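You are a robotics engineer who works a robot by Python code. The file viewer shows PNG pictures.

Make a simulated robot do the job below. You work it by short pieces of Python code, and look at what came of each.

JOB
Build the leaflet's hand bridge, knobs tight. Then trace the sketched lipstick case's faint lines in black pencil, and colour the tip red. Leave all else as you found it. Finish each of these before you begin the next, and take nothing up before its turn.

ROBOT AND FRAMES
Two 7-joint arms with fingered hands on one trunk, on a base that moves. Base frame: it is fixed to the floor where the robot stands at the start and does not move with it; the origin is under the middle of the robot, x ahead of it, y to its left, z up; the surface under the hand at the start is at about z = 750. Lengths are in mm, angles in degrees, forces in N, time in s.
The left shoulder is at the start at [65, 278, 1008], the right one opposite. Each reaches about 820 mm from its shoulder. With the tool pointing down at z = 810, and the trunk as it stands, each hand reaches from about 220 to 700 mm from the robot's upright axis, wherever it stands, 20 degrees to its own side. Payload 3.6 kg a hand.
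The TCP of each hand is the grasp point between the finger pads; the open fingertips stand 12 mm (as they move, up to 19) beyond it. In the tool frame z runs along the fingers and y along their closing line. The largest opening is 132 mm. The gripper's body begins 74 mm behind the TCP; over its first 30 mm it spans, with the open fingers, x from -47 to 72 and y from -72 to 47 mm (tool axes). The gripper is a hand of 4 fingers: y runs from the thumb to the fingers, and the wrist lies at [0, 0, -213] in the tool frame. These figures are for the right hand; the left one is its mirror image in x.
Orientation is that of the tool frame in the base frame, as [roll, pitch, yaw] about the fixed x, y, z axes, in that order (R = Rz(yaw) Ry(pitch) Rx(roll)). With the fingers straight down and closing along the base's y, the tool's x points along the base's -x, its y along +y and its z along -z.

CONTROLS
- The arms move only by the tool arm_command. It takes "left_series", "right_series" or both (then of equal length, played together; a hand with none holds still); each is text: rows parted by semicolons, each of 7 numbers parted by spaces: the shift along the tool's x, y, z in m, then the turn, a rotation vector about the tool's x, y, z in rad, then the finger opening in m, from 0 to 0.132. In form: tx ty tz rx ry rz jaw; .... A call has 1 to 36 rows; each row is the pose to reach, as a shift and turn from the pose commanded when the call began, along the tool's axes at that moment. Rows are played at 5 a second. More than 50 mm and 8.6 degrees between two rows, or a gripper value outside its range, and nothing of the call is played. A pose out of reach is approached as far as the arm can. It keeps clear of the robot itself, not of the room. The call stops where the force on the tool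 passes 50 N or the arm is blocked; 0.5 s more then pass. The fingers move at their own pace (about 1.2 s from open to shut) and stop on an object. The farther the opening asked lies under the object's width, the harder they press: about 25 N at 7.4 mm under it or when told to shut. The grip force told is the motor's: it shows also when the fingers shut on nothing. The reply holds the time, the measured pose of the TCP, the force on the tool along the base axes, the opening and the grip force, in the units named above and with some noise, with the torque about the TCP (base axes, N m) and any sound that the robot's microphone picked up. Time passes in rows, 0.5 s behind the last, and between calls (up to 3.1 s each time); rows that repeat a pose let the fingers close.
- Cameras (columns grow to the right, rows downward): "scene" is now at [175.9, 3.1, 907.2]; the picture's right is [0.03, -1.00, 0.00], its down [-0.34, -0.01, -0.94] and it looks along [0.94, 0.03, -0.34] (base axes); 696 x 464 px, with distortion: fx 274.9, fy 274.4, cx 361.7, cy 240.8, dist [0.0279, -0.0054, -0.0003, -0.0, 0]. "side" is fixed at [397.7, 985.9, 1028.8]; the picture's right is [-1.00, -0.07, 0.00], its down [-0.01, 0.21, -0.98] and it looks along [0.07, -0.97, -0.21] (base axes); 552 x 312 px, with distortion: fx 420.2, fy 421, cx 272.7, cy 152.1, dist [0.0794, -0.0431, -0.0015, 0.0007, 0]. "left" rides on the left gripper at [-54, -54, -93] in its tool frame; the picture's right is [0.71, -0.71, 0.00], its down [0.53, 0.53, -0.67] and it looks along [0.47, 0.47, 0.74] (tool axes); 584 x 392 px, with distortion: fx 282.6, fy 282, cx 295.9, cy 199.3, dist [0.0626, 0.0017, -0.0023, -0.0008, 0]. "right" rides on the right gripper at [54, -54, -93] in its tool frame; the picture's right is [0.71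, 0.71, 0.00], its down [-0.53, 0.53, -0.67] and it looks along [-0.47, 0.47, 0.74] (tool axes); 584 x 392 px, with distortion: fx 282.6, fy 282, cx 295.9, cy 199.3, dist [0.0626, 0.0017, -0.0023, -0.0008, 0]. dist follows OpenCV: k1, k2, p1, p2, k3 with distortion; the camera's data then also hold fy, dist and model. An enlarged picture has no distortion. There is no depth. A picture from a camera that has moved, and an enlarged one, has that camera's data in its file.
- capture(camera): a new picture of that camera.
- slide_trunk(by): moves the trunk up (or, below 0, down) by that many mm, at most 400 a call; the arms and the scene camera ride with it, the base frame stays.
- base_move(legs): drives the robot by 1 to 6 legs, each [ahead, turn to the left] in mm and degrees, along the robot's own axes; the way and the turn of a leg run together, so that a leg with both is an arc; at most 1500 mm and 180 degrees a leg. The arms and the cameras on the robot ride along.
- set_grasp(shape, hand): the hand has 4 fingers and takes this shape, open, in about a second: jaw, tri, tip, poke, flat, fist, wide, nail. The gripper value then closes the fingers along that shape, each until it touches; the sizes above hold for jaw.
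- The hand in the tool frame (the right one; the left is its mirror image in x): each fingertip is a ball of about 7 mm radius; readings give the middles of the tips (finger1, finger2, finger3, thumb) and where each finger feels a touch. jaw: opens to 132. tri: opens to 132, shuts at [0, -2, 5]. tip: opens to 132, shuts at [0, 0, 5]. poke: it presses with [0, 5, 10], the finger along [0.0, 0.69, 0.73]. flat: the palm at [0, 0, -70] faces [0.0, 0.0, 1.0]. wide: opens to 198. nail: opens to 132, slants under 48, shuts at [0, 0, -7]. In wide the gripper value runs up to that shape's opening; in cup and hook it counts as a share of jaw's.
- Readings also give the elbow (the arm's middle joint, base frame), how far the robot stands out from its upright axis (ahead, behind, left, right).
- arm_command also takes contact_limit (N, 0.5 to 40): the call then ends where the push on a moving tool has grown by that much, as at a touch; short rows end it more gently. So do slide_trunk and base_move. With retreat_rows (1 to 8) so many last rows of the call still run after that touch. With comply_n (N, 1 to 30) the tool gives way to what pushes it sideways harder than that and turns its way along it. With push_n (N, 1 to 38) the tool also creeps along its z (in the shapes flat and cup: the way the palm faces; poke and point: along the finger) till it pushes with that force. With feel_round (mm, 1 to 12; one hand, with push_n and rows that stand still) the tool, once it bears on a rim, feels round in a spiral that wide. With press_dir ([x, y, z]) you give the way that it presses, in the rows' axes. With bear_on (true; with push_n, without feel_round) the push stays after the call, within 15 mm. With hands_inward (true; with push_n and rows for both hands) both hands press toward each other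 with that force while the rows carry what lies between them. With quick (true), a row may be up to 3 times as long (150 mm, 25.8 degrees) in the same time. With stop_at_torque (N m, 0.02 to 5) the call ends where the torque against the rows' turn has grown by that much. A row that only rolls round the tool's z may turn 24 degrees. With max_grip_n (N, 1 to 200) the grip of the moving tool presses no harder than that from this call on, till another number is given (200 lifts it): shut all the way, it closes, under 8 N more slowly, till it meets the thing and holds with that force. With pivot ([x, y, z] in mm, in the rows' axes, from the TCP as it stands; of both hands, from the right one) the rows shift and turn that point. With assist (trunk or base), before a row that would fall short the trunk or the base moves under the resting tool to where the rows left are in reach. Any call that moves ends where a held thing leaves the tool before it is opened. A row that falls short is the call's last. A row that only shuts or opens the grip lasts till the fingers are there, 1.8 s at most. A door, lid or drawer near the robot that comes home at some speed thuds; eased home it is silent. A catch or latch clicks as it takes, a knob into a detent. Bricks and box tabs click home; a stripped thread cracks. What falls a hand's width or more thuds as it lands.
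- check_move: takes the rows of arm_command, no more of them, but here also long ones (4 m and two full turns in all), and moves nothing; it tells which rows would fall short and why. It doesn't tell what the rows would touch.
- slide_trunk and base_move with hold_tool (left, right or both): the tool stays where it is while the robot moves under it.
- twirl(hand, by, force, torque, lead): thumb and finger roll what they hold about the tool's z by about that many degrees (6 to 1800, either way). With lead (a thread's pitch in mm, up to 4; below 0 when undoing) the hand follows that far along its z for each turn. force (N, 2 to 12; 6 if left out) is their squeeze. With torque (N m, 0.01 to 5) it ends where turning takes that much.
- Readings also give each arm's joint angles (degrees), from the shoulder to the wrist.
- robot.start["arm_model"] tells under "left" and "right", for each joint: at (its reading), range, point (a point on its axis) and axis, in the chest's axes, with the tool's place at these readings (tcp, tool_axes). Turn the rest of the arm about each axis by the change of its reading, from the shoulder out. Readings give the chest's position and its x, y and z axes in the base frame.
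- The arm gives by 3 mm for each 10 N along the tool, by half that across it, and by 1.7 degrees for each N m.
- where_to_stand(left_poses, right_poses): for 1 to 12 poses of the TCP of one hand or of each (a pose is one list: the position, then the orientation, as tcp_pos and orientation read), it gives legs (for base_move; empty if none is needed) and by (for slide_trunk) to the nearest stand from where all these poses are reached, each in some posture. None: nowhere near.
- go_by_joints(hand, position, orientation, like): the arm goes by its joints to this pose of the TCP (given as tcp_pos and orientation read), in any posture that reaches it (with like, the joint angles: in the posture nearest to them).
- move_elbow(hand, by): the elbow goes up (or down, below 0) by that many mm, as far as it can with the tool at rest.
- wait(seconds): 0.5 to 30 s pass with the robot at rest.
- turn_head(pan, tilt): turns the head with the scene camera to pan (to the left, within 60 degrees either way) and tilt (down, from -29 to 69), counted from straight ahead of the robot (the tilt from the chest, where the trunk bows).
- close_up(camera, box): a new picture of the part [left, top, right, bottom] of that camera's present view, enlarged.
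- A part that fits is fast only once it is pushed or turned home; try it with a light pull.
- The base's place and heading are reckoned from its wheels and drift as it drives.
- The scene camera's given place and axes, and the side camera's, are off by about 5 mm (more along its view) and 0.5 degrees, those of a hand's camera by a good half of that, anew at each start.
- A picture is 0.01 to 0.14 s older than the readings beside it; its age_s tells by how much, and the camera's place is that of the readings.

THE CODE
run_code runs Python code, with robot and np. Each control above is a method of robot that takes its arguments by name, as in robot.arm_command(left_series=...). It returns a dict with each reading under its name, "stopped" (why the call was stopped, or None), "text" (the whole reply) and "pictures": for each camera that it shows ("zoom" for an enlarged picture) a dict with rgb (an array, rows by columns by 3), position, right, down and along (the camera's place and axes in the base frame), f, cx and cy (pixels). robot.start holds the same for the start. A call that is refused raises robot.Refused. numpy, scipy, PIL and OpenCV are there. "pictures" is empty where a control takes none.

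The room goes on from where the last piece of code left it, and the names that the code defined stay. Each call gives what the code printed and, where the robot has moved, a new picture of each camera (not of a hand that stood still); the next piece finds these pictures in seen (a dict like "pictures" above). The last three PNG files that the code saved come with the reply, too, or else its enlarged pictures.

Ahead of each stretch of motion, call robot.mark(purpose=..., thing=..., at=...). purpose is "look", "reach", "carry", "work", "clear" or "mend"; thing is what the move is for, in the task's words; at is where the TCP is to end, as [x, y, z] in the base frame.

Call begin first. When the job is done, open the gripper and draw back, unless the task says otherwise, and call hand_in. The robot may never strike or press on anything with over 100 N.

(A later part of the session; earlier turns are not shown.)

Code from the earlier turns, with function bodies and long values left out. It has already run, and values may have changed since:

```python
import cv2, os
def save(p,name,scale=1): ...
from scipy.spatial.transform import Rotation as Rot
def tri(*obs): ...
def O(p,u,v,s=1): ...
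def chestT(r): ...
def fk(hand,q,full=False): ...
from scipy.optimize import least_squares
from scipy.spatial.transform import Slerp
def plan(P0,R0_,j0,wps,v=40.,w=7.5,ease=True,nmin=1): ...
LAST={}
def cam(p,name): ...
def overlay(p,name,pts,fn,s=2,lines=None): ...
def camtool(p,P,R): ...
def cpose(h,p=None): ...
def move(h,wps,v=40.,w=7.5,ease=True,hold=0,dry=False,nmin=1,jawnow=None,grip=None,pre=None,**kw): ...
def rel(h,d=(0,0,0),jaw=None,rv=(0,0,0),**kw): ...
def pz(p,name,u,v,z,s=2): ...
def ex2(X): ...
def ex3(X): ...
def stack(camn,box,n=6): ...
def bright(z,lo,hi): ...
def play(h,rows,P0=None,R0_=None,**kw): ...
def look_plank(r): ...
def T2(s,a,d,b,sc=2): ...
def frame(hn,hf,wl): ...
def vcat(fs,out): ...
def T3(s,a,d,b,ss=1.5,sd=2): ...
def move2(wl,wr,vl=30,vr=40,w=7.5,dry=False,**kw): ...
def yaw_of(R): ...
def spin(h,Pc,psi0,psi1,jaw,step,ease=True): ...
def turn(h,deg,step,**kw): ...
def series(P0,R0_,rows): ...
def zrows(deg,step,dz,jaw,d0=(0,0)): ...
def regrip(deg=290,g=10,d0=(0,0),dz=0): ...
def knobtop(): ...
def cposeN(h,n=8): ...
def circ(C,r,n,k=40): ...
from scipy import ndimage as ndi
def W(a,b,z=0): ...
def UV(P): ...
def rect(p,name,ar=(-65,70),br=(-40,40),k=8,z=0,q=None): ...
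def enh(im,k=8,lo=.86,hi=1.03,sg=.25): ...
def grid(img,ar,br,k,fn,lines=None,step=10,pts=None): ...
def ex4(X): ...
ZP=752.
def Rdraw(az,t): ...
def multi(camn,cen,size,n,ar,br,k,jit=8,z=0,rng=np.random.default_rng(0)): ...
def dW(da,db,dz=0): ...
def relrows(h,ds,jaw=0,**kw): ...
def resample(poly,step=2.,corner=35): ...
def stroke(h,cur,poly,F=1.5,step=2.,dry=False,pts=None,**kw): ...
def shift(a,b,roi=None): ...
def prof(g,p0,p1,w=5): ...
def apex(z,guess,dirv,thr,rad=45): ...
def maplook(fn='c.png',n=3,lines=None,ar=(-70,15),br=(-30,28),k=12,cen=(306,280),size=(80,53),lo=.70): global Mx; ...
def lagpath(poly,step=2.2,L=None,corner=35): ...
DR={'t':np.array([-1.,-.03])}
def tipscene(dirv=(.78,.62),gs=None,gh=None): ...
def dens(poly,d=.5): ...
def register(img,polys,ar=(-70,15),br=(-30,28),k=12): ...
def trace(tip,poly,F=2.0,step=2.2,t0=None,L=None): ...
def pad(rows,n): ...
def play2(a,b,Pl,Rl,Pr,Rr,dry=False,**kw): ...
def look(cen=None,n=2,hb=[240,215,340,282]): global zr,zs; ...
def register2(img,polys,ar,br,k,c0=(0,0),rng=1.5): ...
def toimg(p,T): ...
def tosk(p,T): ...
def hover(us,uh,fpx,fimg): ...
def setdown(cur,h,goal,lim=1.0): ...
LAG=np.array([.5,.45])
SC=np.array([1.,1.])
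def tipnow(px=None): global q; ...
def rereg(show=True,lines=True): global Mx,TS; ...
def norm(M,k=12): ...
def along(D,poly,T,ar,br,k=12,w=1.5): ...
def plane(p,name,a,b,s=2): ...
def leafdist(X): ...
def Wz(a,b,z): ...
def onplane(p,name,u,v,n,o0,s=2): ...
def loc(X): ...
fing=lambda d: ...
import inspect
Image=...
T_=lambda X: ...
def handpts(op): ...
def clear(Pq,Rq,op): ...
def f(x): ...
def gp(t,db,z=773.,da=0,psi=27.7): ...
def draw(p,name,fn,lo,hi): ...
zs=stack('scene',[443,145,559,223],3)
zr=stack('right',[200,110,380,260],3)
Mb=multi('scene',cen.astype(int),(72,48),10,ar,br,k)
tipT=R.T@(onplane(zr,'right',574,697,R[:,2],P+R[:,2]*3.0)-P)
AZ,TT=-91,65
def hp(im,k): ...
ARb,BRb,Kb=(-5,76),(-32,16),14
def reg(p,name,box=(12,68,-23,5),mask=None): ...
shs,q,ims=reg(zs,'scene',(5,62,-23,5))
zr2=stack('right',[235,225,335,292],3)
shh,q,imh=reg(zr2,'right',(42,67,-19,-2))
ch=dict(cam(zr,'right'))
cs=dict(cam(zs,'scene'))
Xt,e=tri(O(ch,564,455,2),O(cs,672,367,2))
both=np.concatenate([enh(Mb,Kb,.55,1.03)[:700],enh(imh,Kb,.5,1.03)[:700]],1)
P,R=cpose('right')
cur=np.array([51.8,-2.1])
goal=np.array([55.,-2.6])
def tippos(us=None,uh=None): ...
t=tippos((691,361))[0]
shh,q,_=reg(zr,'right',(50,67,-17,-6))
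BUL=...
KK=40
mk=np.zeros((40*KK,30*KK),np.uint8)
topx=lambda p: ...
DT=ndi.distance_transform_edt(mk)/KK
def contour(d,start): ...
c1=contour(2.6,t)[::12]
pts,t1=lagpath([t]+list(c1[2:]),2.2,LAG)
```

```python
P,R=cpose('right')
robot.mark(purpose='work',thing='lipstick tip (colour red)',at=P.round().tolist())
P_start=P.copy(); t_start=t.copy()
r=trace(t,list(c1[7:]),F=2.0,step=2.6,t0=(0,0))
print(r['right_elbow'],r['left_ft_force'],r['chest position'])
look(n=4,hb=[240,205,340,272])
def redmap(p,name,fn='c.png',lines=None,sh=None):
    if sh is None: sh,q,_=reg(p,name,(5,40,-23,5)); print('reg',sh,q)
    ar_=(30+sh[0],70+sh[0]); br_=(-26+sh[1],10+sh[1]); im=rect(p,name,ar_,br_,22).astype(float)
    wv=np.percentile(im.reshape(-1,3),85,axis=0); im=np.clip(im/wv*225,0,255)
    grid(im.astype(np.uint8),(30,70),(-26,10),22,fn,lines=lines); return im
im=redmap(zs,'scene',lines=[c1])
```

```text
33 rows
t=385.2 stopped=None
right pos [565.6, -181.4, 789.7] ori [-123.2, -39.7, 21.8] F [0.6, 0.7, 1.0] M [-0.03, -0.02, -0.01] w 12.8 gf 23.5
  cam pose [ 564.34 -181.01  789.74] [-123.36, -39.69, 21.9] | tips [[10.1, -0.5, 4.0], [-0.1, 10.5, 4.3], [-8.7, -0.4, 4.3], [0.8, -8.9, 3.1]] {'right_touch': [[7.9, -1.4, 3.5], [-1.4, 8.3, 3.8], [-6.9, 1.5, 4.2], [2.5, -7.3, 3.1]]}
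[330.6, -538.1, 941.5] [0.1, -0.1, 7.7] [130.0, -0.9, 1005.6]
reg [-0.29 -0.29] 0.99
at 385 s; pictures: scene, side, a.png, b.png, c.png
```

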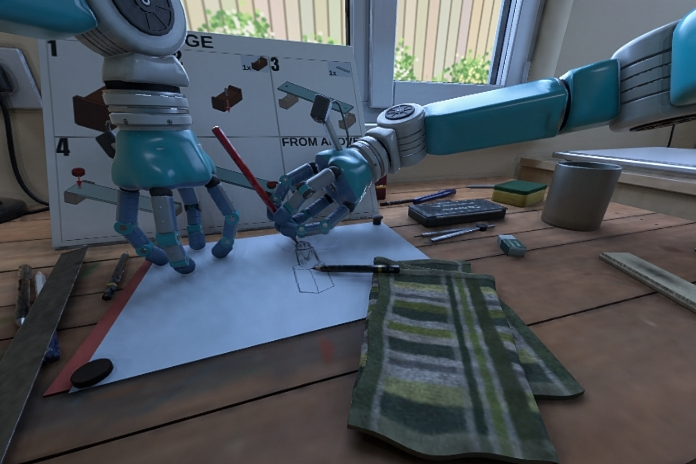

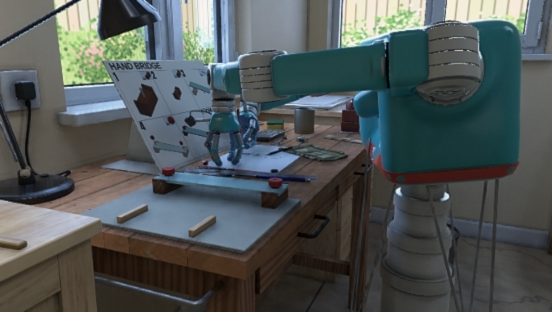

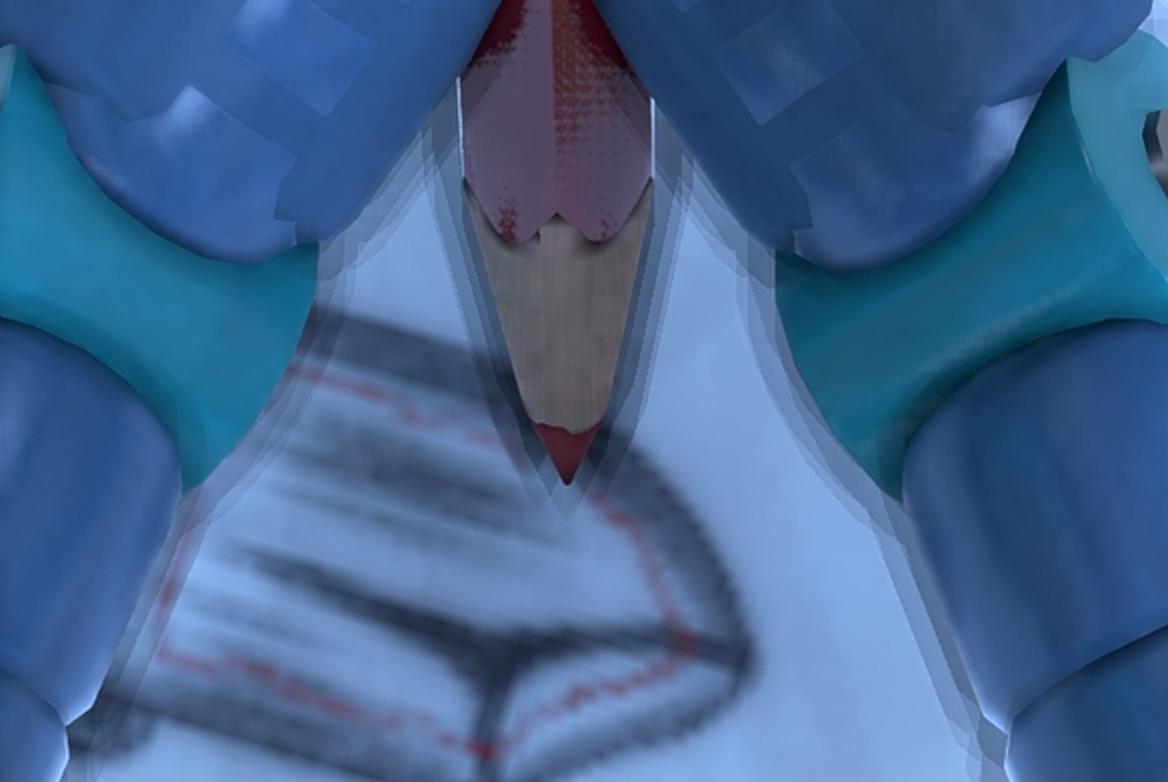

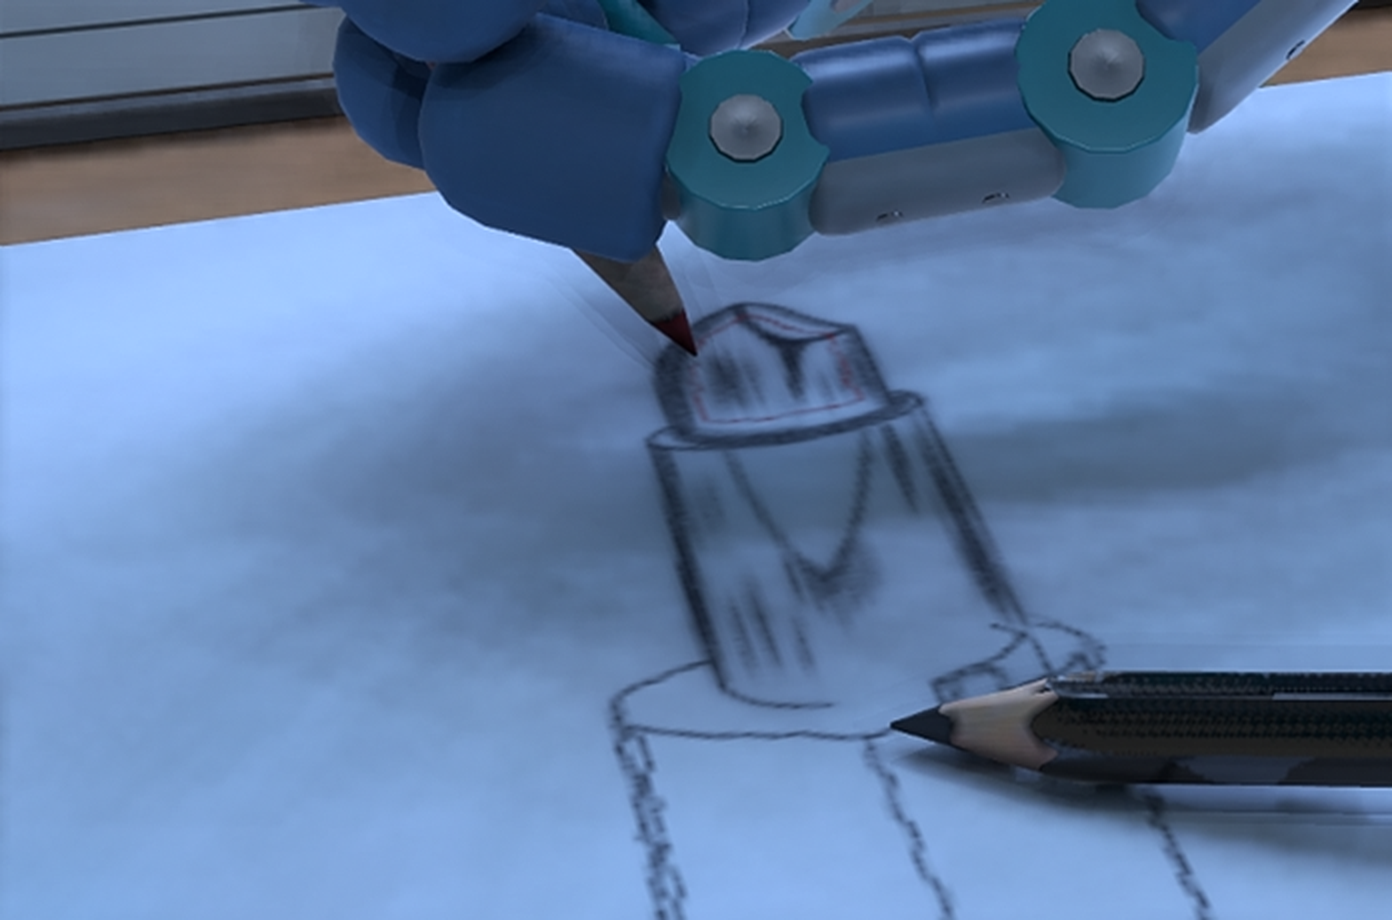

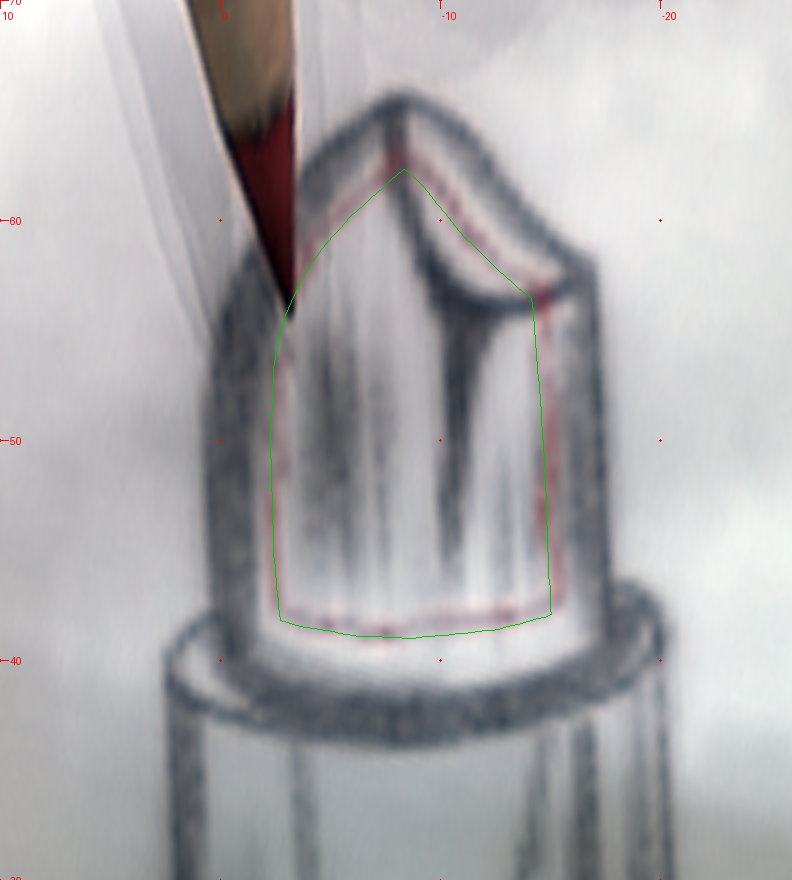

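```python
def arange_(b,d=0.7):
    col=DT[:,int(round((b+24)*KK))]; i=np.nonzero(col>=d)[0]
    return (i[0]/KK+32,i[-1]/KK+32) if len(i) else None
def zig(cur,bs,down=True,step=4.6,ov=0.5,d=0.7):
    pts=[];a=cur[0];done=[]
    for b in bs:
        lo,hi=arange_(b,d); e=lo-ov if down else hi+ov; n=max(2,int(np.ceil(abs(e-a)/step)))
        if len(pts)+n>36: break
        pts+=[np.array([x,b]) for x in np.linspace(a,e,n+1)[1:]]; a=e; down=not down; done.append(b)
    return pts,done,down
def redtip():
    im=zs['rgb'].astype(float); m=(im[...,0]>im[...,2]*0.95)&(im[...,1]<45)&(im[...,0]<110)
    return m
def band(cur,pts,F,Rn=None,nrot=5):
    P,R=cpose('right'); tp=P+R@tipT; rows=[]
    sl=Slerp([0,1],Rot.from_matrix([R,R if Rn is None else Rn@R]))
    for i,q in enumerate(pts):
        Ri=sl(min(1,(i+1)/nrot)).as_matrix(); rows.append((tp+dW(*(q-cur))-Ri@tipT,Ri,0))
    r=play('right',rows,P,R,push_n=F,press_dir=(R.T@[0,0,-1.]).round(4).tolist())
    print(r['right_elbow'],r['right_joint angles'],r['left_ft_force'],r.get('left_still pressing with')); return r
t=tippos((696,355))[0]
tipT=np.array([-29.59,28.39,1.5])
cur=t+np.array([-0.5,0.])
pts,done,down=zig(cur,np.arange(-3.1,-8,-.42)); print(len(pts),np.round(done,2),down)
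dRt=Rdraw(AZ,72)@Rdraw(AZ,65).T
robot.mark(purpose='work',thing='lipstick tip (colour red)',at=(cpose('right')[0]+dW(*(pts[-1]-cur))).round().tolist())
r=band(cur,pts,2.8,dRt); cur=pts[-1]
look(n=4,hb=[240,205,340,272]); im=redmap(zs,'scene',lines=[np.array(pts)]); print(cur)
```

```text
scene [55.73 -3.28] [-0.29 -0.29] 0.99
36 [-3.1  -3.52 -3.94 -4.36 -4.78 -5.2  -5.62] False
t=393.0 stopped=None
right pos [547.1, -182.6, 790.4] ori [-114.7, -42.3, 16.1] F [0.1, 0.1, 2.9] M [-0.05, -0.03, 0.01] w 12.9 gf 24.4
  cam pose [ 546.83 -182.61  789.76] [-114.76, -42.36, 16.19] | tips [[10.1, -0.5, 4.0], [-0.1, 10.5, 4.3], [-8.7, -0.4, 4.3], [0.8, -8.9, 3.1]] {'right_touch': [[8.2, -2.0, 4.5], [-2.3, 7.6, 4.0], [-7.0, 1.7, 3.5], [2.1, -7.1, 3.5]]}
[309.4, -541.9, 917.9] [41.1, 68.0, -48.5, 102.2, 146.3, -48.4, 47.3] [0.0, -0.3, 6.6] 6
reg [-0.29 -0.43] 0.97
[38.77 -5.62]
at 393 s; pictures: scene, right, side, a.png, b.png, c.png
```

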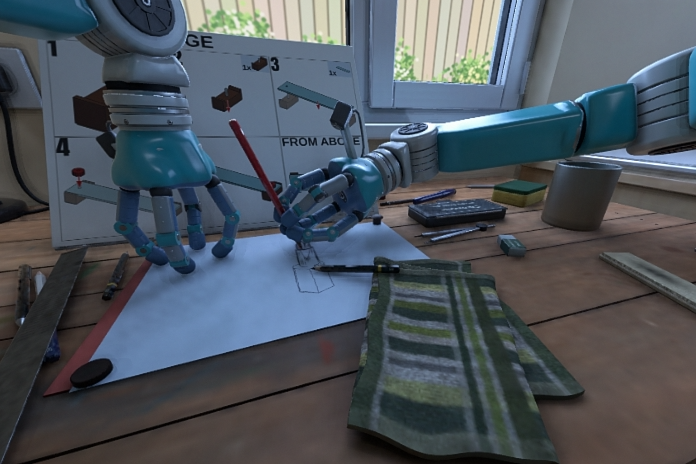

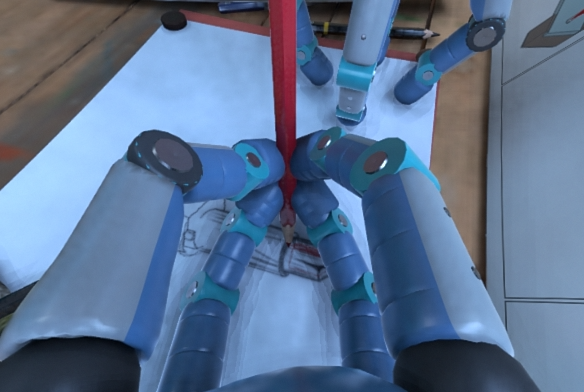

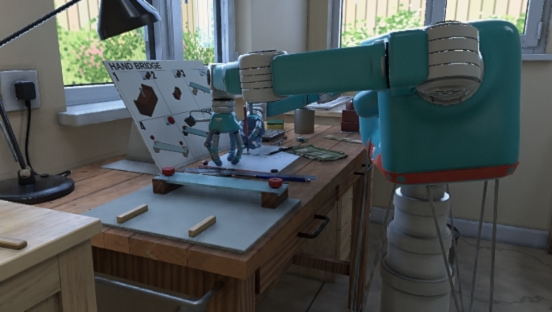

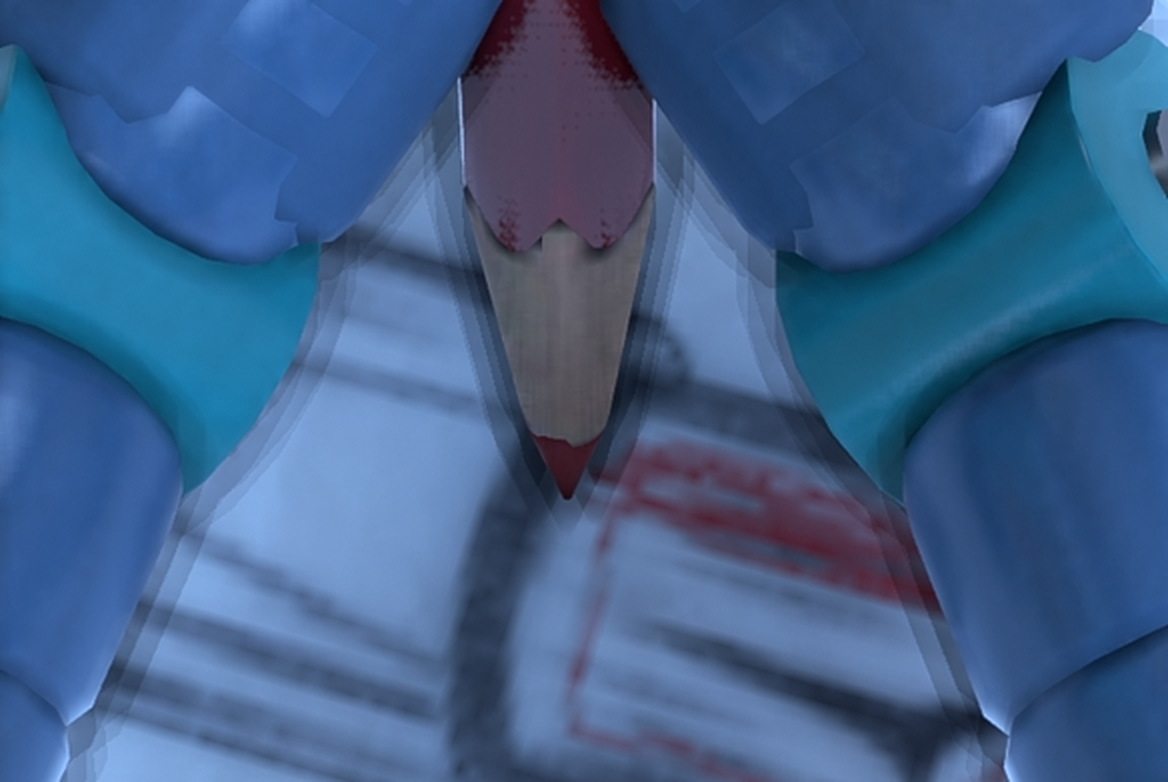

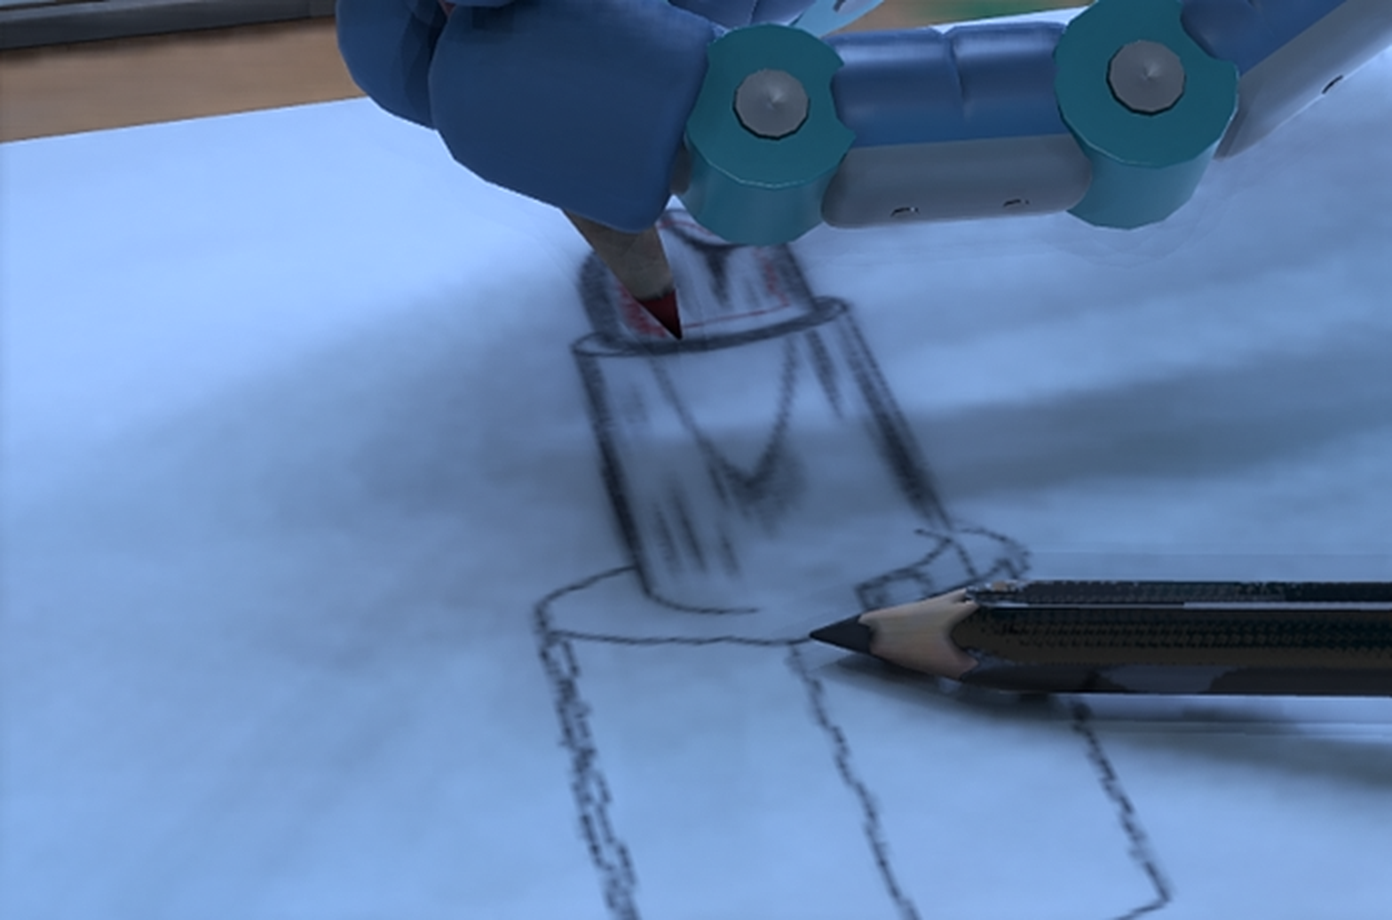

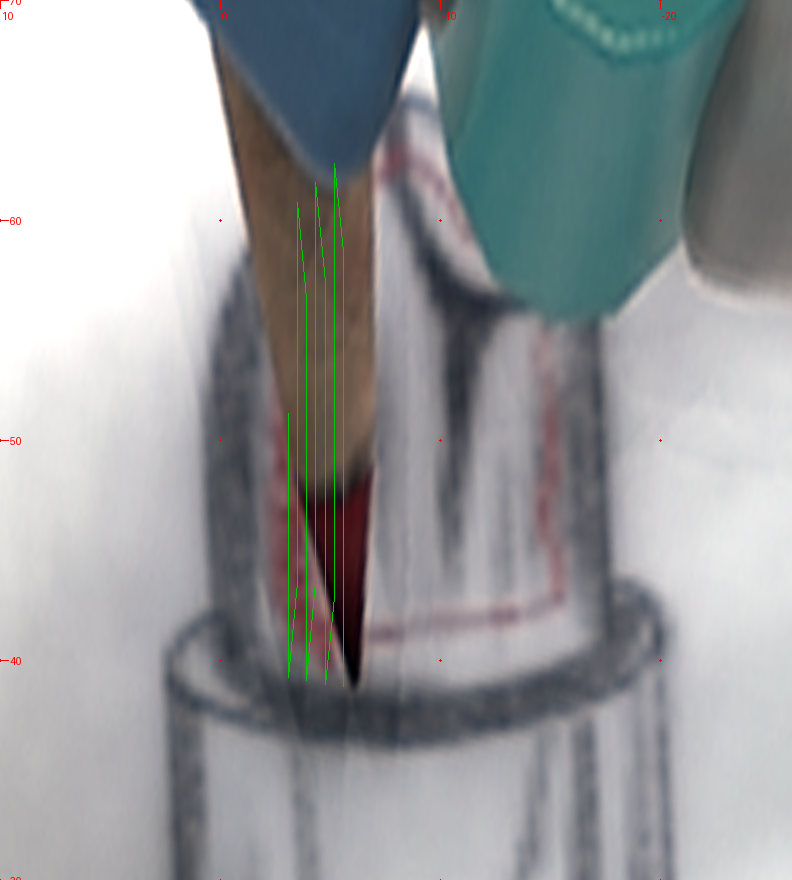

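```python
t=tippos((681,340))[0]
cur=np.array([38.4,-5.85])
pts,done,down=zig(cur,np.arange(-6.25,-17,-.42),down=False,step=5.3,ov=0.7); print(len(pts),np.round(done,2),down)
robot.mark(purpose='work',thing='lipstick tip (colour red)',at=(cpose('right')[0]+dW(*(pts[-1]-cur))).round().tolist())
r=band(cur,pts,2.9); cur=pts[-1]
look(n=4,hb=[240,205,340,272]); im=redmap(zs,'scene'); print(cur)
```

```text
scene [38.58 -6.2 ] [-0.29 -0.43] 0.97
32 [-6.25 -6.67 -7.09 -7.51 -7.93 -8.35] False
t=399.9 stopped=None
right pos [546.9, -185.6, 789.5] ori [-114.7, -42.5, 16.2] F [0.1, -0.7, 2.1] M [-0.05, -0.03, 0.04] w 12.9 gf 24.5
  cam pose [ 545.7  -184.97  788.89] [-114.72, -42.34, 16.14] | tips [[10.1, -0.5, 4.0], [-0.1, 10.5, 4.3], [-8.7, -0.4, 4.3], [0.8, -8.9, 3.1]] {'right_touch': [[7.9, -2.4, 4.3], [-2.0, 8.1, 4.2], [-5.8, 2.0, 3.8], [1.7, -6.8, 3.3]]}
[304.7, -543.0, 912.5] [39.5, 67.5, -46.3, 102.2, 144.8, -49.3, 48.3] [-0.5, -0.9, 6.0] 6
reg [-0.43 -0.07] 0.97
[38.4  -8.35]
at 400 s; pictures: scene, side, a.png, b.png, c.png
```

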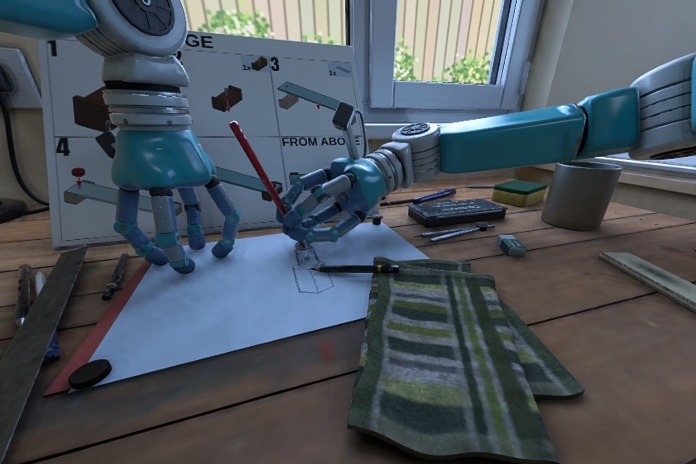

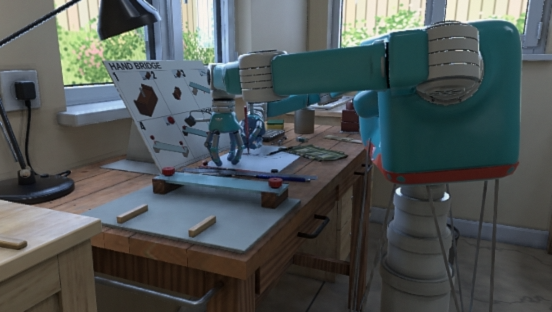

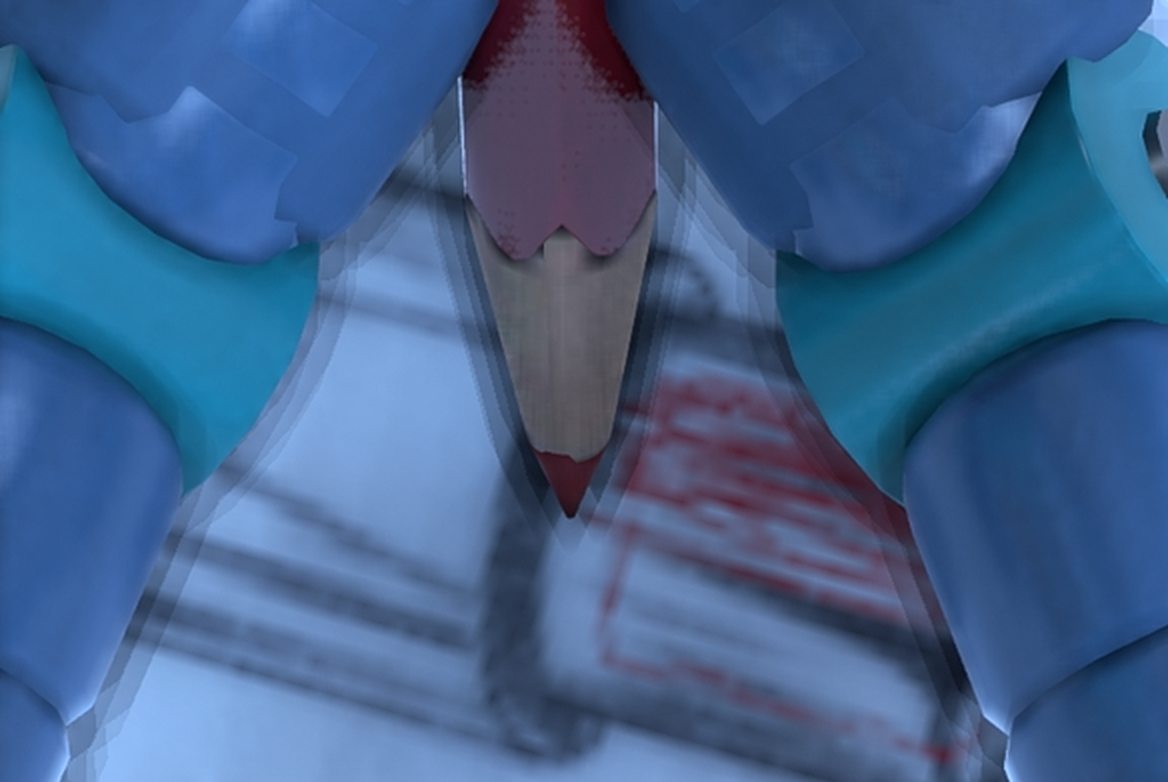

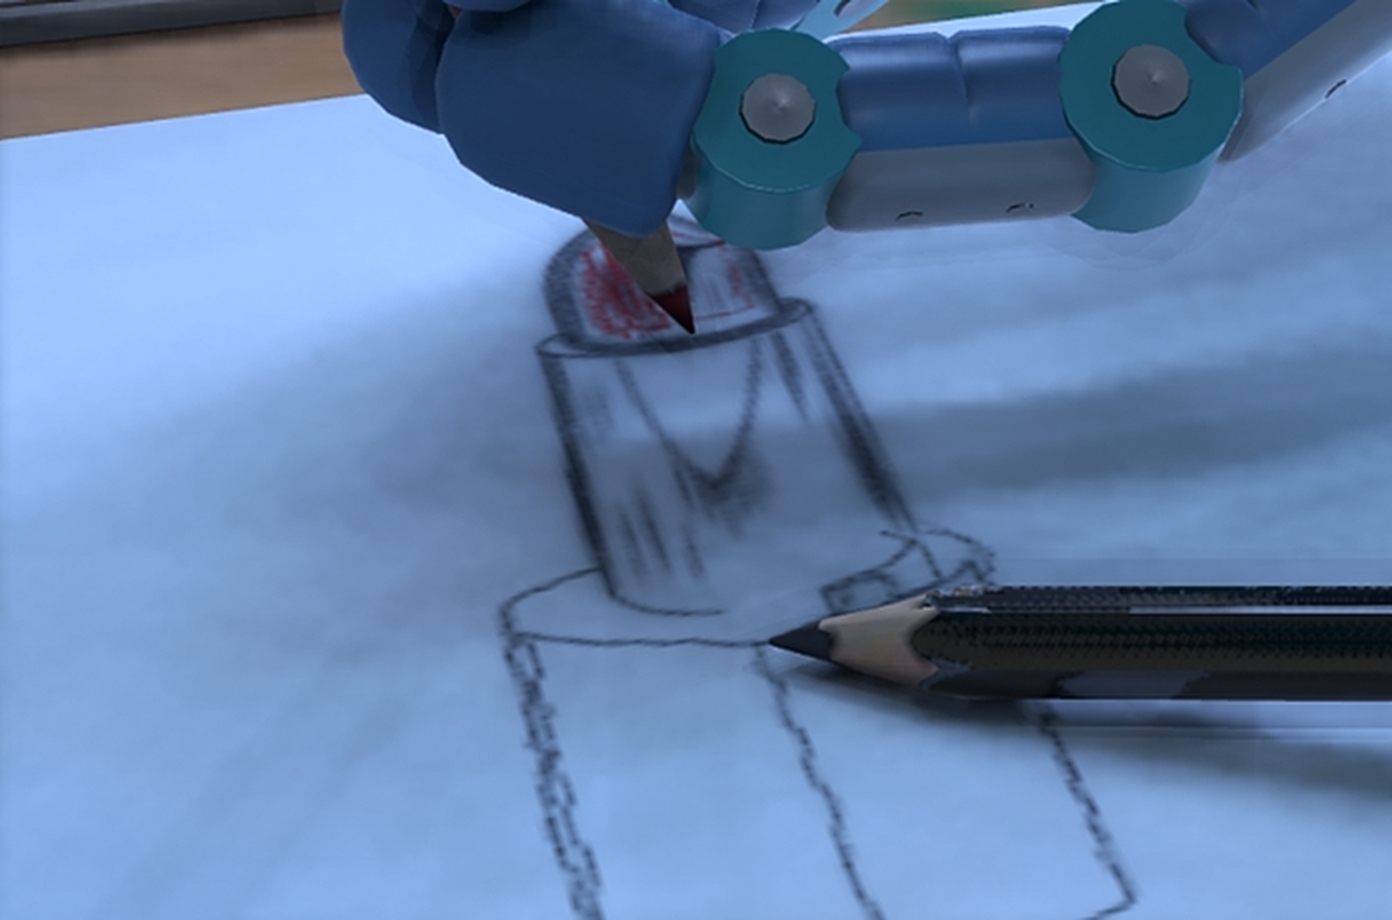

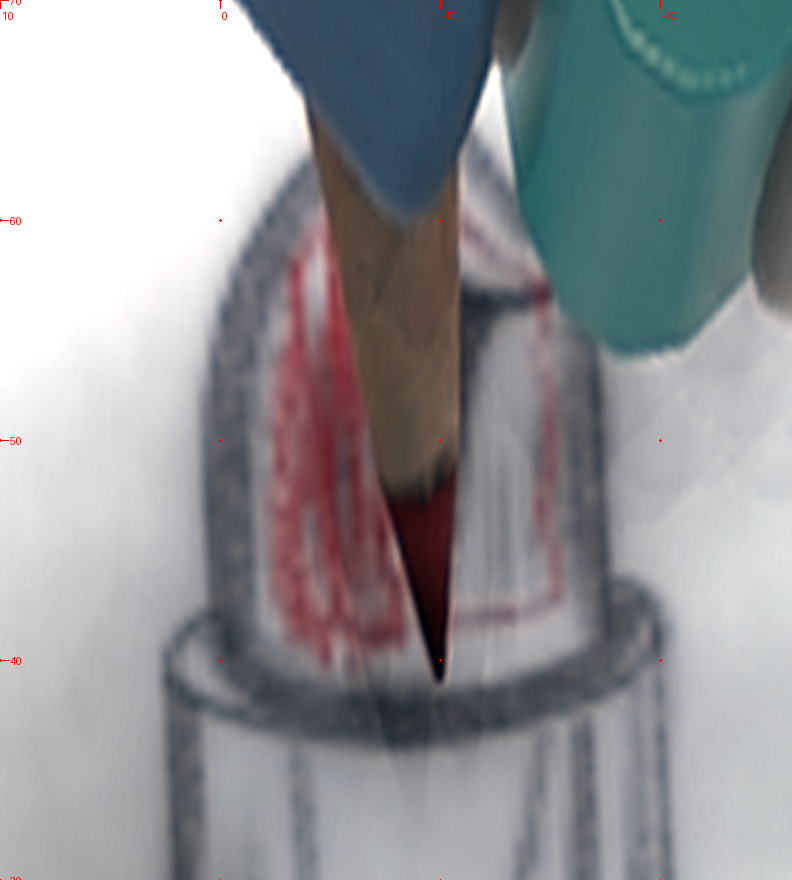

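```python
P,R=cpose('right')
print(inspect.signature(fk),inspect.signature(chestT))
# pencil pose in the hand now
zb=stack('scene',[215,105,345,260],2); save(bright(zb,0,170),'a.png',2)
zk=stack('scene',[320,165,440,245],2); save(bright(zk,0,170),'b.png',2)
ze=stack('scene',[500,60,696,240],1); save(bright(ze,0,190),'c.png',2)
am=robot.start['arm_model']['right']; rr=LAST['r']
cp_=np.array(rr['chest position']); cR_=np.array(rr['chest axes']).T
def FK(q):
    Rr_=np.eye(3); tr=np.zeros(3); pts=[]
    for i in range(7):
        p=np.array(am['point'][i]); a=np.array(am['axis'][i]); pts.append(cp_+cR_@(Rr_@p+tr))
        Ri=Rot.from_rotvec(a/np.linalg.norm(a)*np.radians(q[i]-am['at'][i])).as_matrix()
        tr=tr+Rr_@(p-Ri@p); Rr_=Rr_@Ri
    return cp_+cR_@(Rr_@np.array(am['tcp'])+tr), cR_@Rr_@np.array(am['tool_axes']).T, np.array(pts)
q0=np.array(rr['right_joint angles']); X,RX,J=FK(q0); print(X,P,J.round())
def IK(Pt_,Rt_,ez_):
    f=lambda q:(lambda X,RX,J:np.concatenate([X-Pt_,Rot.from_matrix(RX@Rt_.T).as_rotvec()*300,[J[3,2]-ez_]]))(*FK(q))
    s=least_squares(f,q0); return s.x.round(),FK(s.x)[2]
for az in(-91,-100,-110):
  for T in(72,78,81):
    Rq=Rdraw(az,T); Pq=W(48,-12)-Rq@tipT
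    for ez_ in(915,935):
        q,J=IK(Pq,Rq,ez_); print(az,T,ez_,q,J[3].round(),J[5].round())
```

```text
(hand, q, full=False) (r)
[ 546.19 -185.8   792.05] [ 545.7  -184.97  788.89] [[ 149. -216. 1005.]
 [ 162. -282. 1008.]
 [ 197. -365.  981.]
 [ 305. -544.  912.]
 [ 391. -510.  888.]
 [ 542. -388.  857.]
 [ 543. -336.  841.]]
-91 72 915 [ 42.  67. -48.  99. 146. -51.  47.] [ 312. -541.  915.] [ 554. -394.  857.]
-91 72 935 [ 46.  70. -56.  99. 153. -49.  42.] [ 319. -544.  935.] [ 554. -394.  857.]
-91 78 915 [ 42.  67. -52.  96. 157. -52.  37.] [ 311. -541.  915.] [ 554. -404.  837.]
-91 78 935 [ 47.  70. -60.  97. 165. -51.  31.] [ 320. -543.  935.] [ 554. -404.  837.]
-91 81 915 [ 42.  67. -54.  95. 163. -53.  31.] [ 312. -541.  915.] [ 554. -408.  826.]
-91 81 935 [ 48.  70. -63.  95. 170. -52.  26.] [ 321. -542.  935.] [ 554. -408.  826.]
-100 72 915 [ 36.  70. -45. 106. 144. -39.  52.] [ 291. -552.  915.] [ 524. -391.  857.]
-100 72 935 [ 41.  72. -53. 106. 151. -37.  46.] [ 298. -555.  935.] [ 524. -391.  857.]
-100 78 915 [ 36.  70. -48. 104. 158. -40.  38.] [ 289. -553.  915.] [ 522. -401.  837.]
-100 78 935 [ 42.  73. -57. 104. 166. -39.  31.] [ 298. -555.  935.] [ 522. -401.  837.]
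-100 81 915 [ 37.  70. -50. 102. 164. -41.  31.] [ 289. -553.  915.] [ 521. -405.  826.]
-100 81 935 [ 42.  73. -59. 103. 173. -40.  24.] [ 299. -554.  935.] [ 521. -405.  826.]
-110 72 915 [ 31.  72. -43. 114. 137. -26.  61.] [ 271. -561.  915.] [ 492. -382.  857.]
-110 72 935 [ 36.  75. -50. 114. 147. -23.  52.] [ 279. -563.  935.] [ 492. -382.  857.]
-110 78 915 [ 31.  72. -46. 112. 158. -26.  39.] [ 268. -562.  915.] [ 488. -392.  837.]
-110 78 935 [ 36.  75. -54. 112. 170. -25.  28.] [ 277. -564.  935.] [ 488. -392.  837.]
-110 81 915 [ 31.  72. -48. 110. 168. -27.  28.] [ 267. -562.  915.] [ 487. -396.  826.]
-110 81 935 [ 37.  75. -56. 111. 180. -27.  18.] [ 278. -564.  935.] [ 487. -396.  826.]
at 400 s; pictures: a.png, b.png, c.png
```

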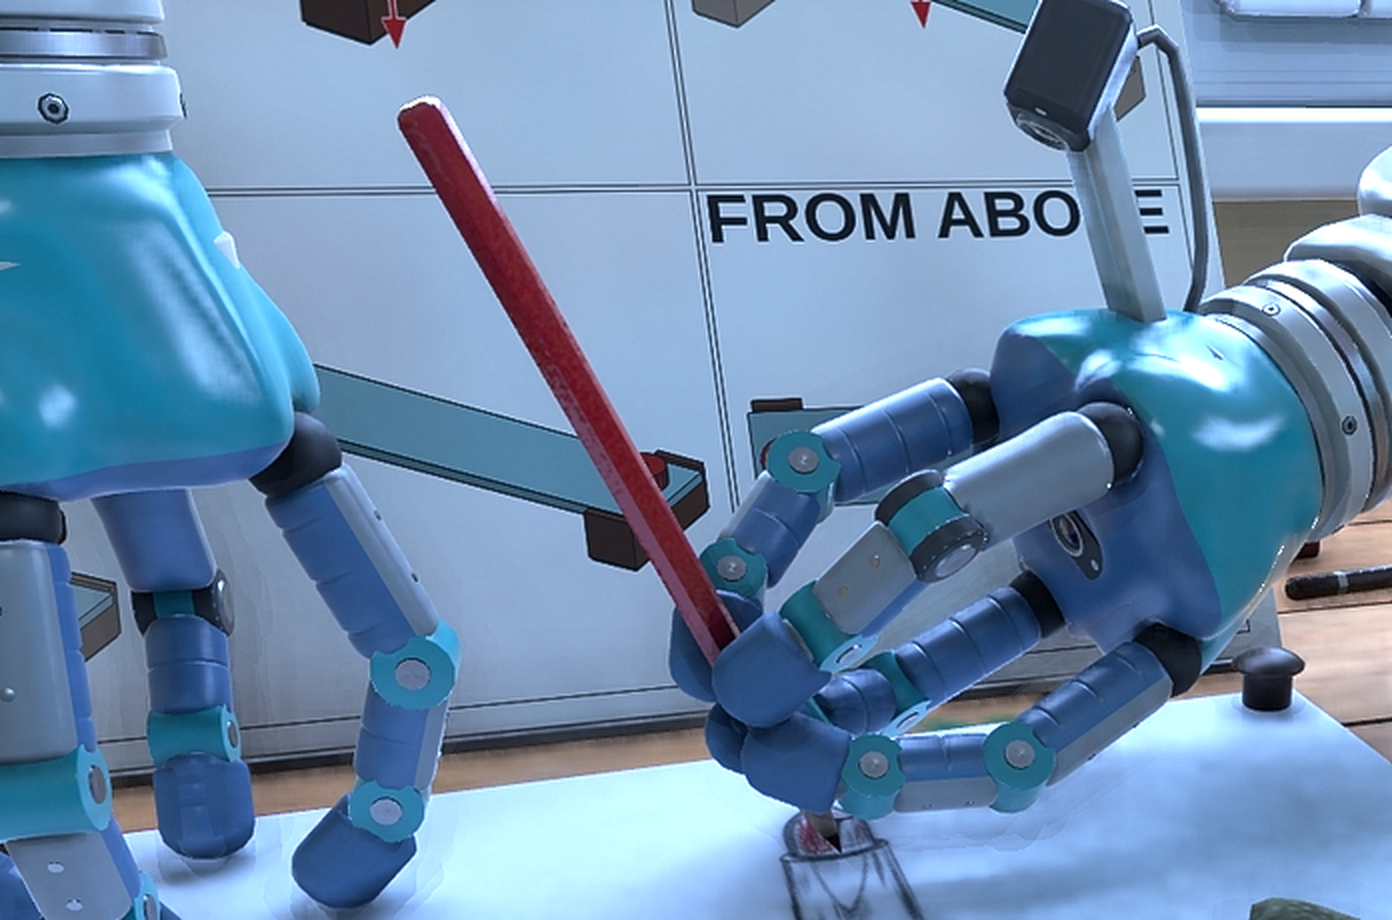

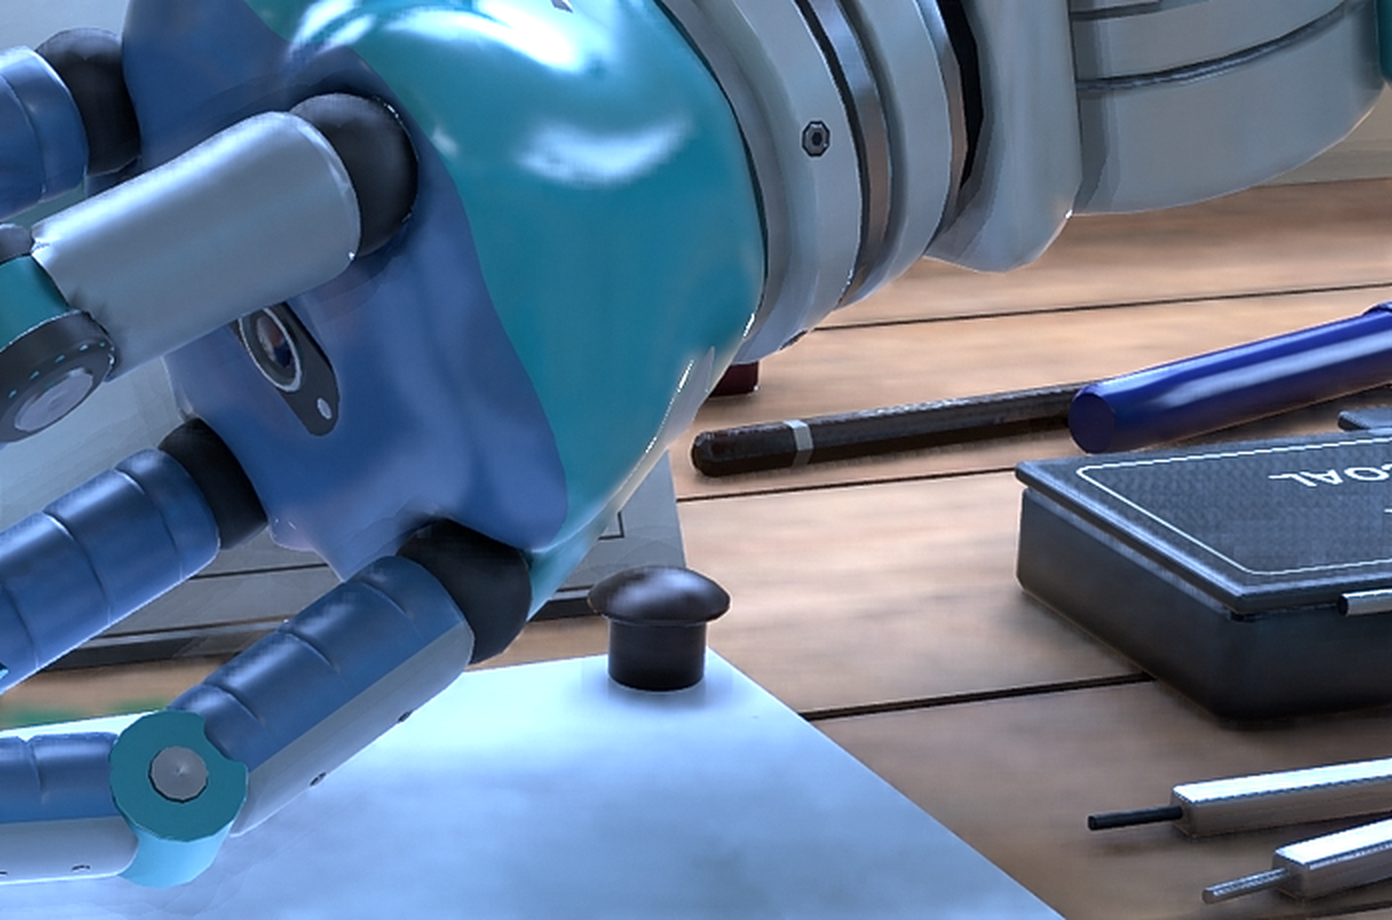

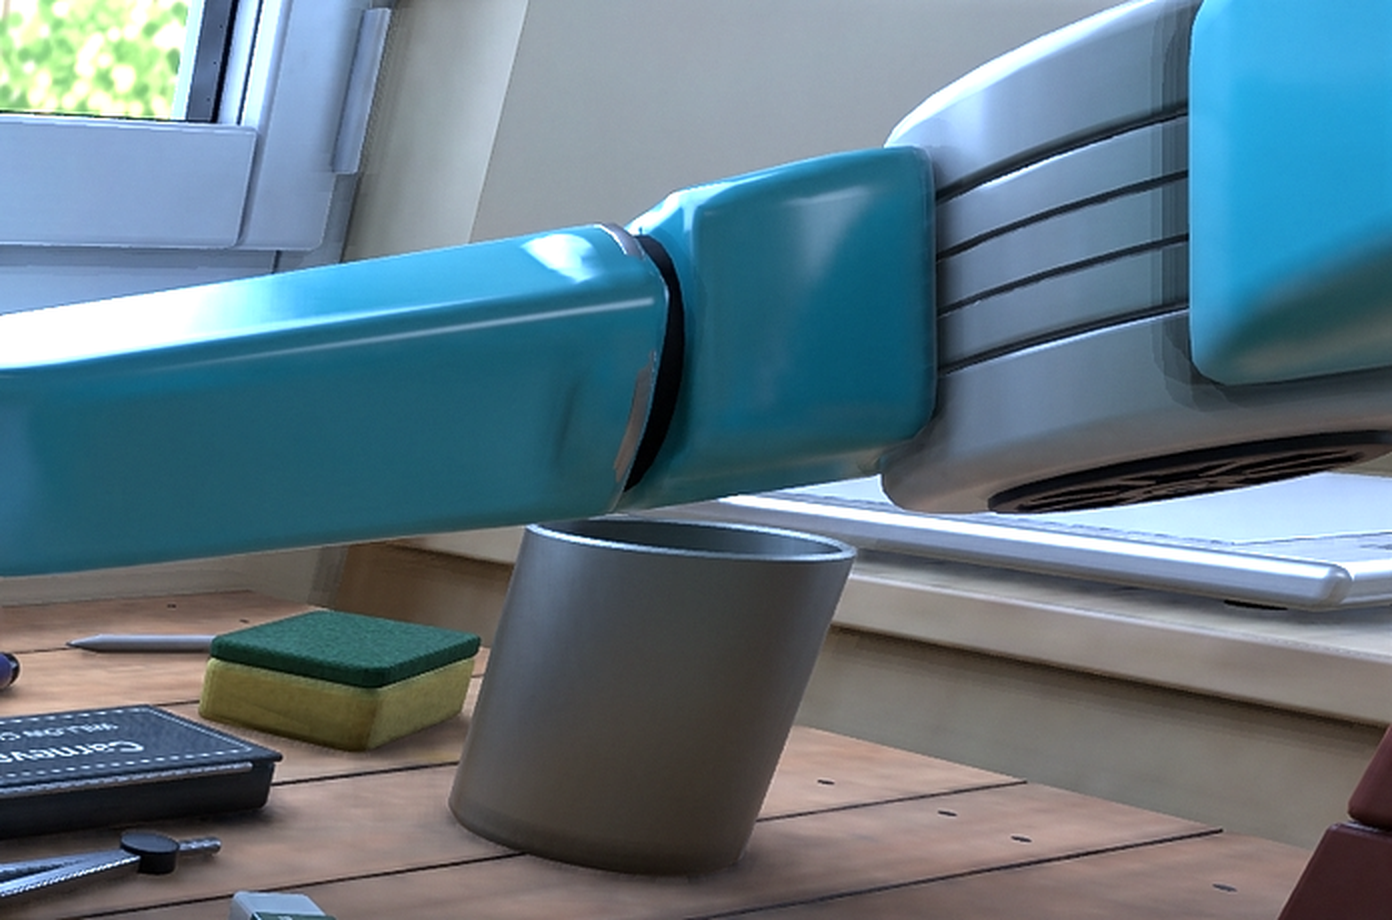

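```python
def penpose(zb,us,uh=(571,518),uh2=(553,5)):
    P,R=cpose('right'); n,o=plane(zr,'right',uh2,uh)
    X=[R.T@(onplane(zb,'scene',*u,n,o)-P) for u in us]
    for x in X: print('along',round((x[0]-x[1])/2**.5,1),'lat',round((x[0]+x[1])/2**.5,1),'z',round(x[2],1))
    d=R@(X[0]-X[-1]); print('elev',np.degrees(np.arcsin(d[2]/np.linalg.norm(d))),'len',np.linalg.norm(d))
penpose(zb,[(417,104),(600,432),(718,640),(836,851)])
print('knob',UV(pz(zk,'scene',657,680,ZP)))
Xk=pz(zk,'scene',657,680,ZP); n=np.array(cam(zk,'scene')['along']).copy(); n[2]=0; print(onplane(zk,'scene',657,572,n,Xk))
```

```text
along 118.4 lat -2.9 z 12.8
along 62.3 lat -2.1 z 8.8
along 18.0 lat -1.4 z 5.3
along -36.1 lat -0.6 z 1.3
elev 67.69340708085319 len 154.9083640918321
knob [  94.91 -128.1 ]
[ 561.58 -327.2   767.37]
at 400 s; pictures: none, as the robot has not moved
```

```python
t=tippos((693,333))[0]
tipT=np.array([-29.3,28.1,-0.6])
cur=np.array([38.4,-9.9])
pts,done,down=zig(cur,np.arange(-9.9,-17,-.36),down=False,step=4.6,ov=0.5); print(len(pts),np.round(done,2),down)
dRt=Rdraw(-100,78)@Rdraw(-91,72).T; AZ,TT=-100,78
robot.mark(purpose='work',thing='lipstick tip (colour red)',at=(cpose('right')[0]+dW(*(pts[-1]-cur))).round().tolist())
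r=band(cur,pts,2.6,dRt,nrot=12); cur=pts[-1]
look(n=4,hb=[240,205,340,272]); im=redmap(zs,'scene'); print(cur)
```

```text
scene [ 39.09 -10.03] [-0.43 -0.07] 0.97
36 [ -9.9  -10.26 -10.62 -10.98 -11.34 -11.7 ] False
t=407.6 stopped=None
right pos [548.7, -191.8, 791.7] ori [-106.4, -43.8, 1.5] F [-0.3, 0.1, 2.7] M [-0.02, -0.01, -0.02] w 12.7 gf 24.3
  cam pose [ 546.92 -191.1   791.  ] [-106.41, -43.75, 1.45] | tips [[10.1, -0.5, 4.0], [-0.1, 10.5, 4.3], [-8.7, -0.4, 4.3], [0.8, -8.9, 3.1]] {'right_touch': [[7.1, -2.3, 4.6], [-2.1, 7.5, 3.4], [-7.1, 2.3, 4.2], [1.8, -7.3, 2.4]]}
[272.1, -551.7, 888.1] [29.3, 66.8, -38.9, 106.1, 147.7, -41.2, 45.5] [-0.2, -0.4, 5.9] 6
reg [-0.5  -0.29] 0.99
[ 38.88 -11.7 ]
at 408 s; pictures: scene, right, side, a.png, b.png, c.png
```

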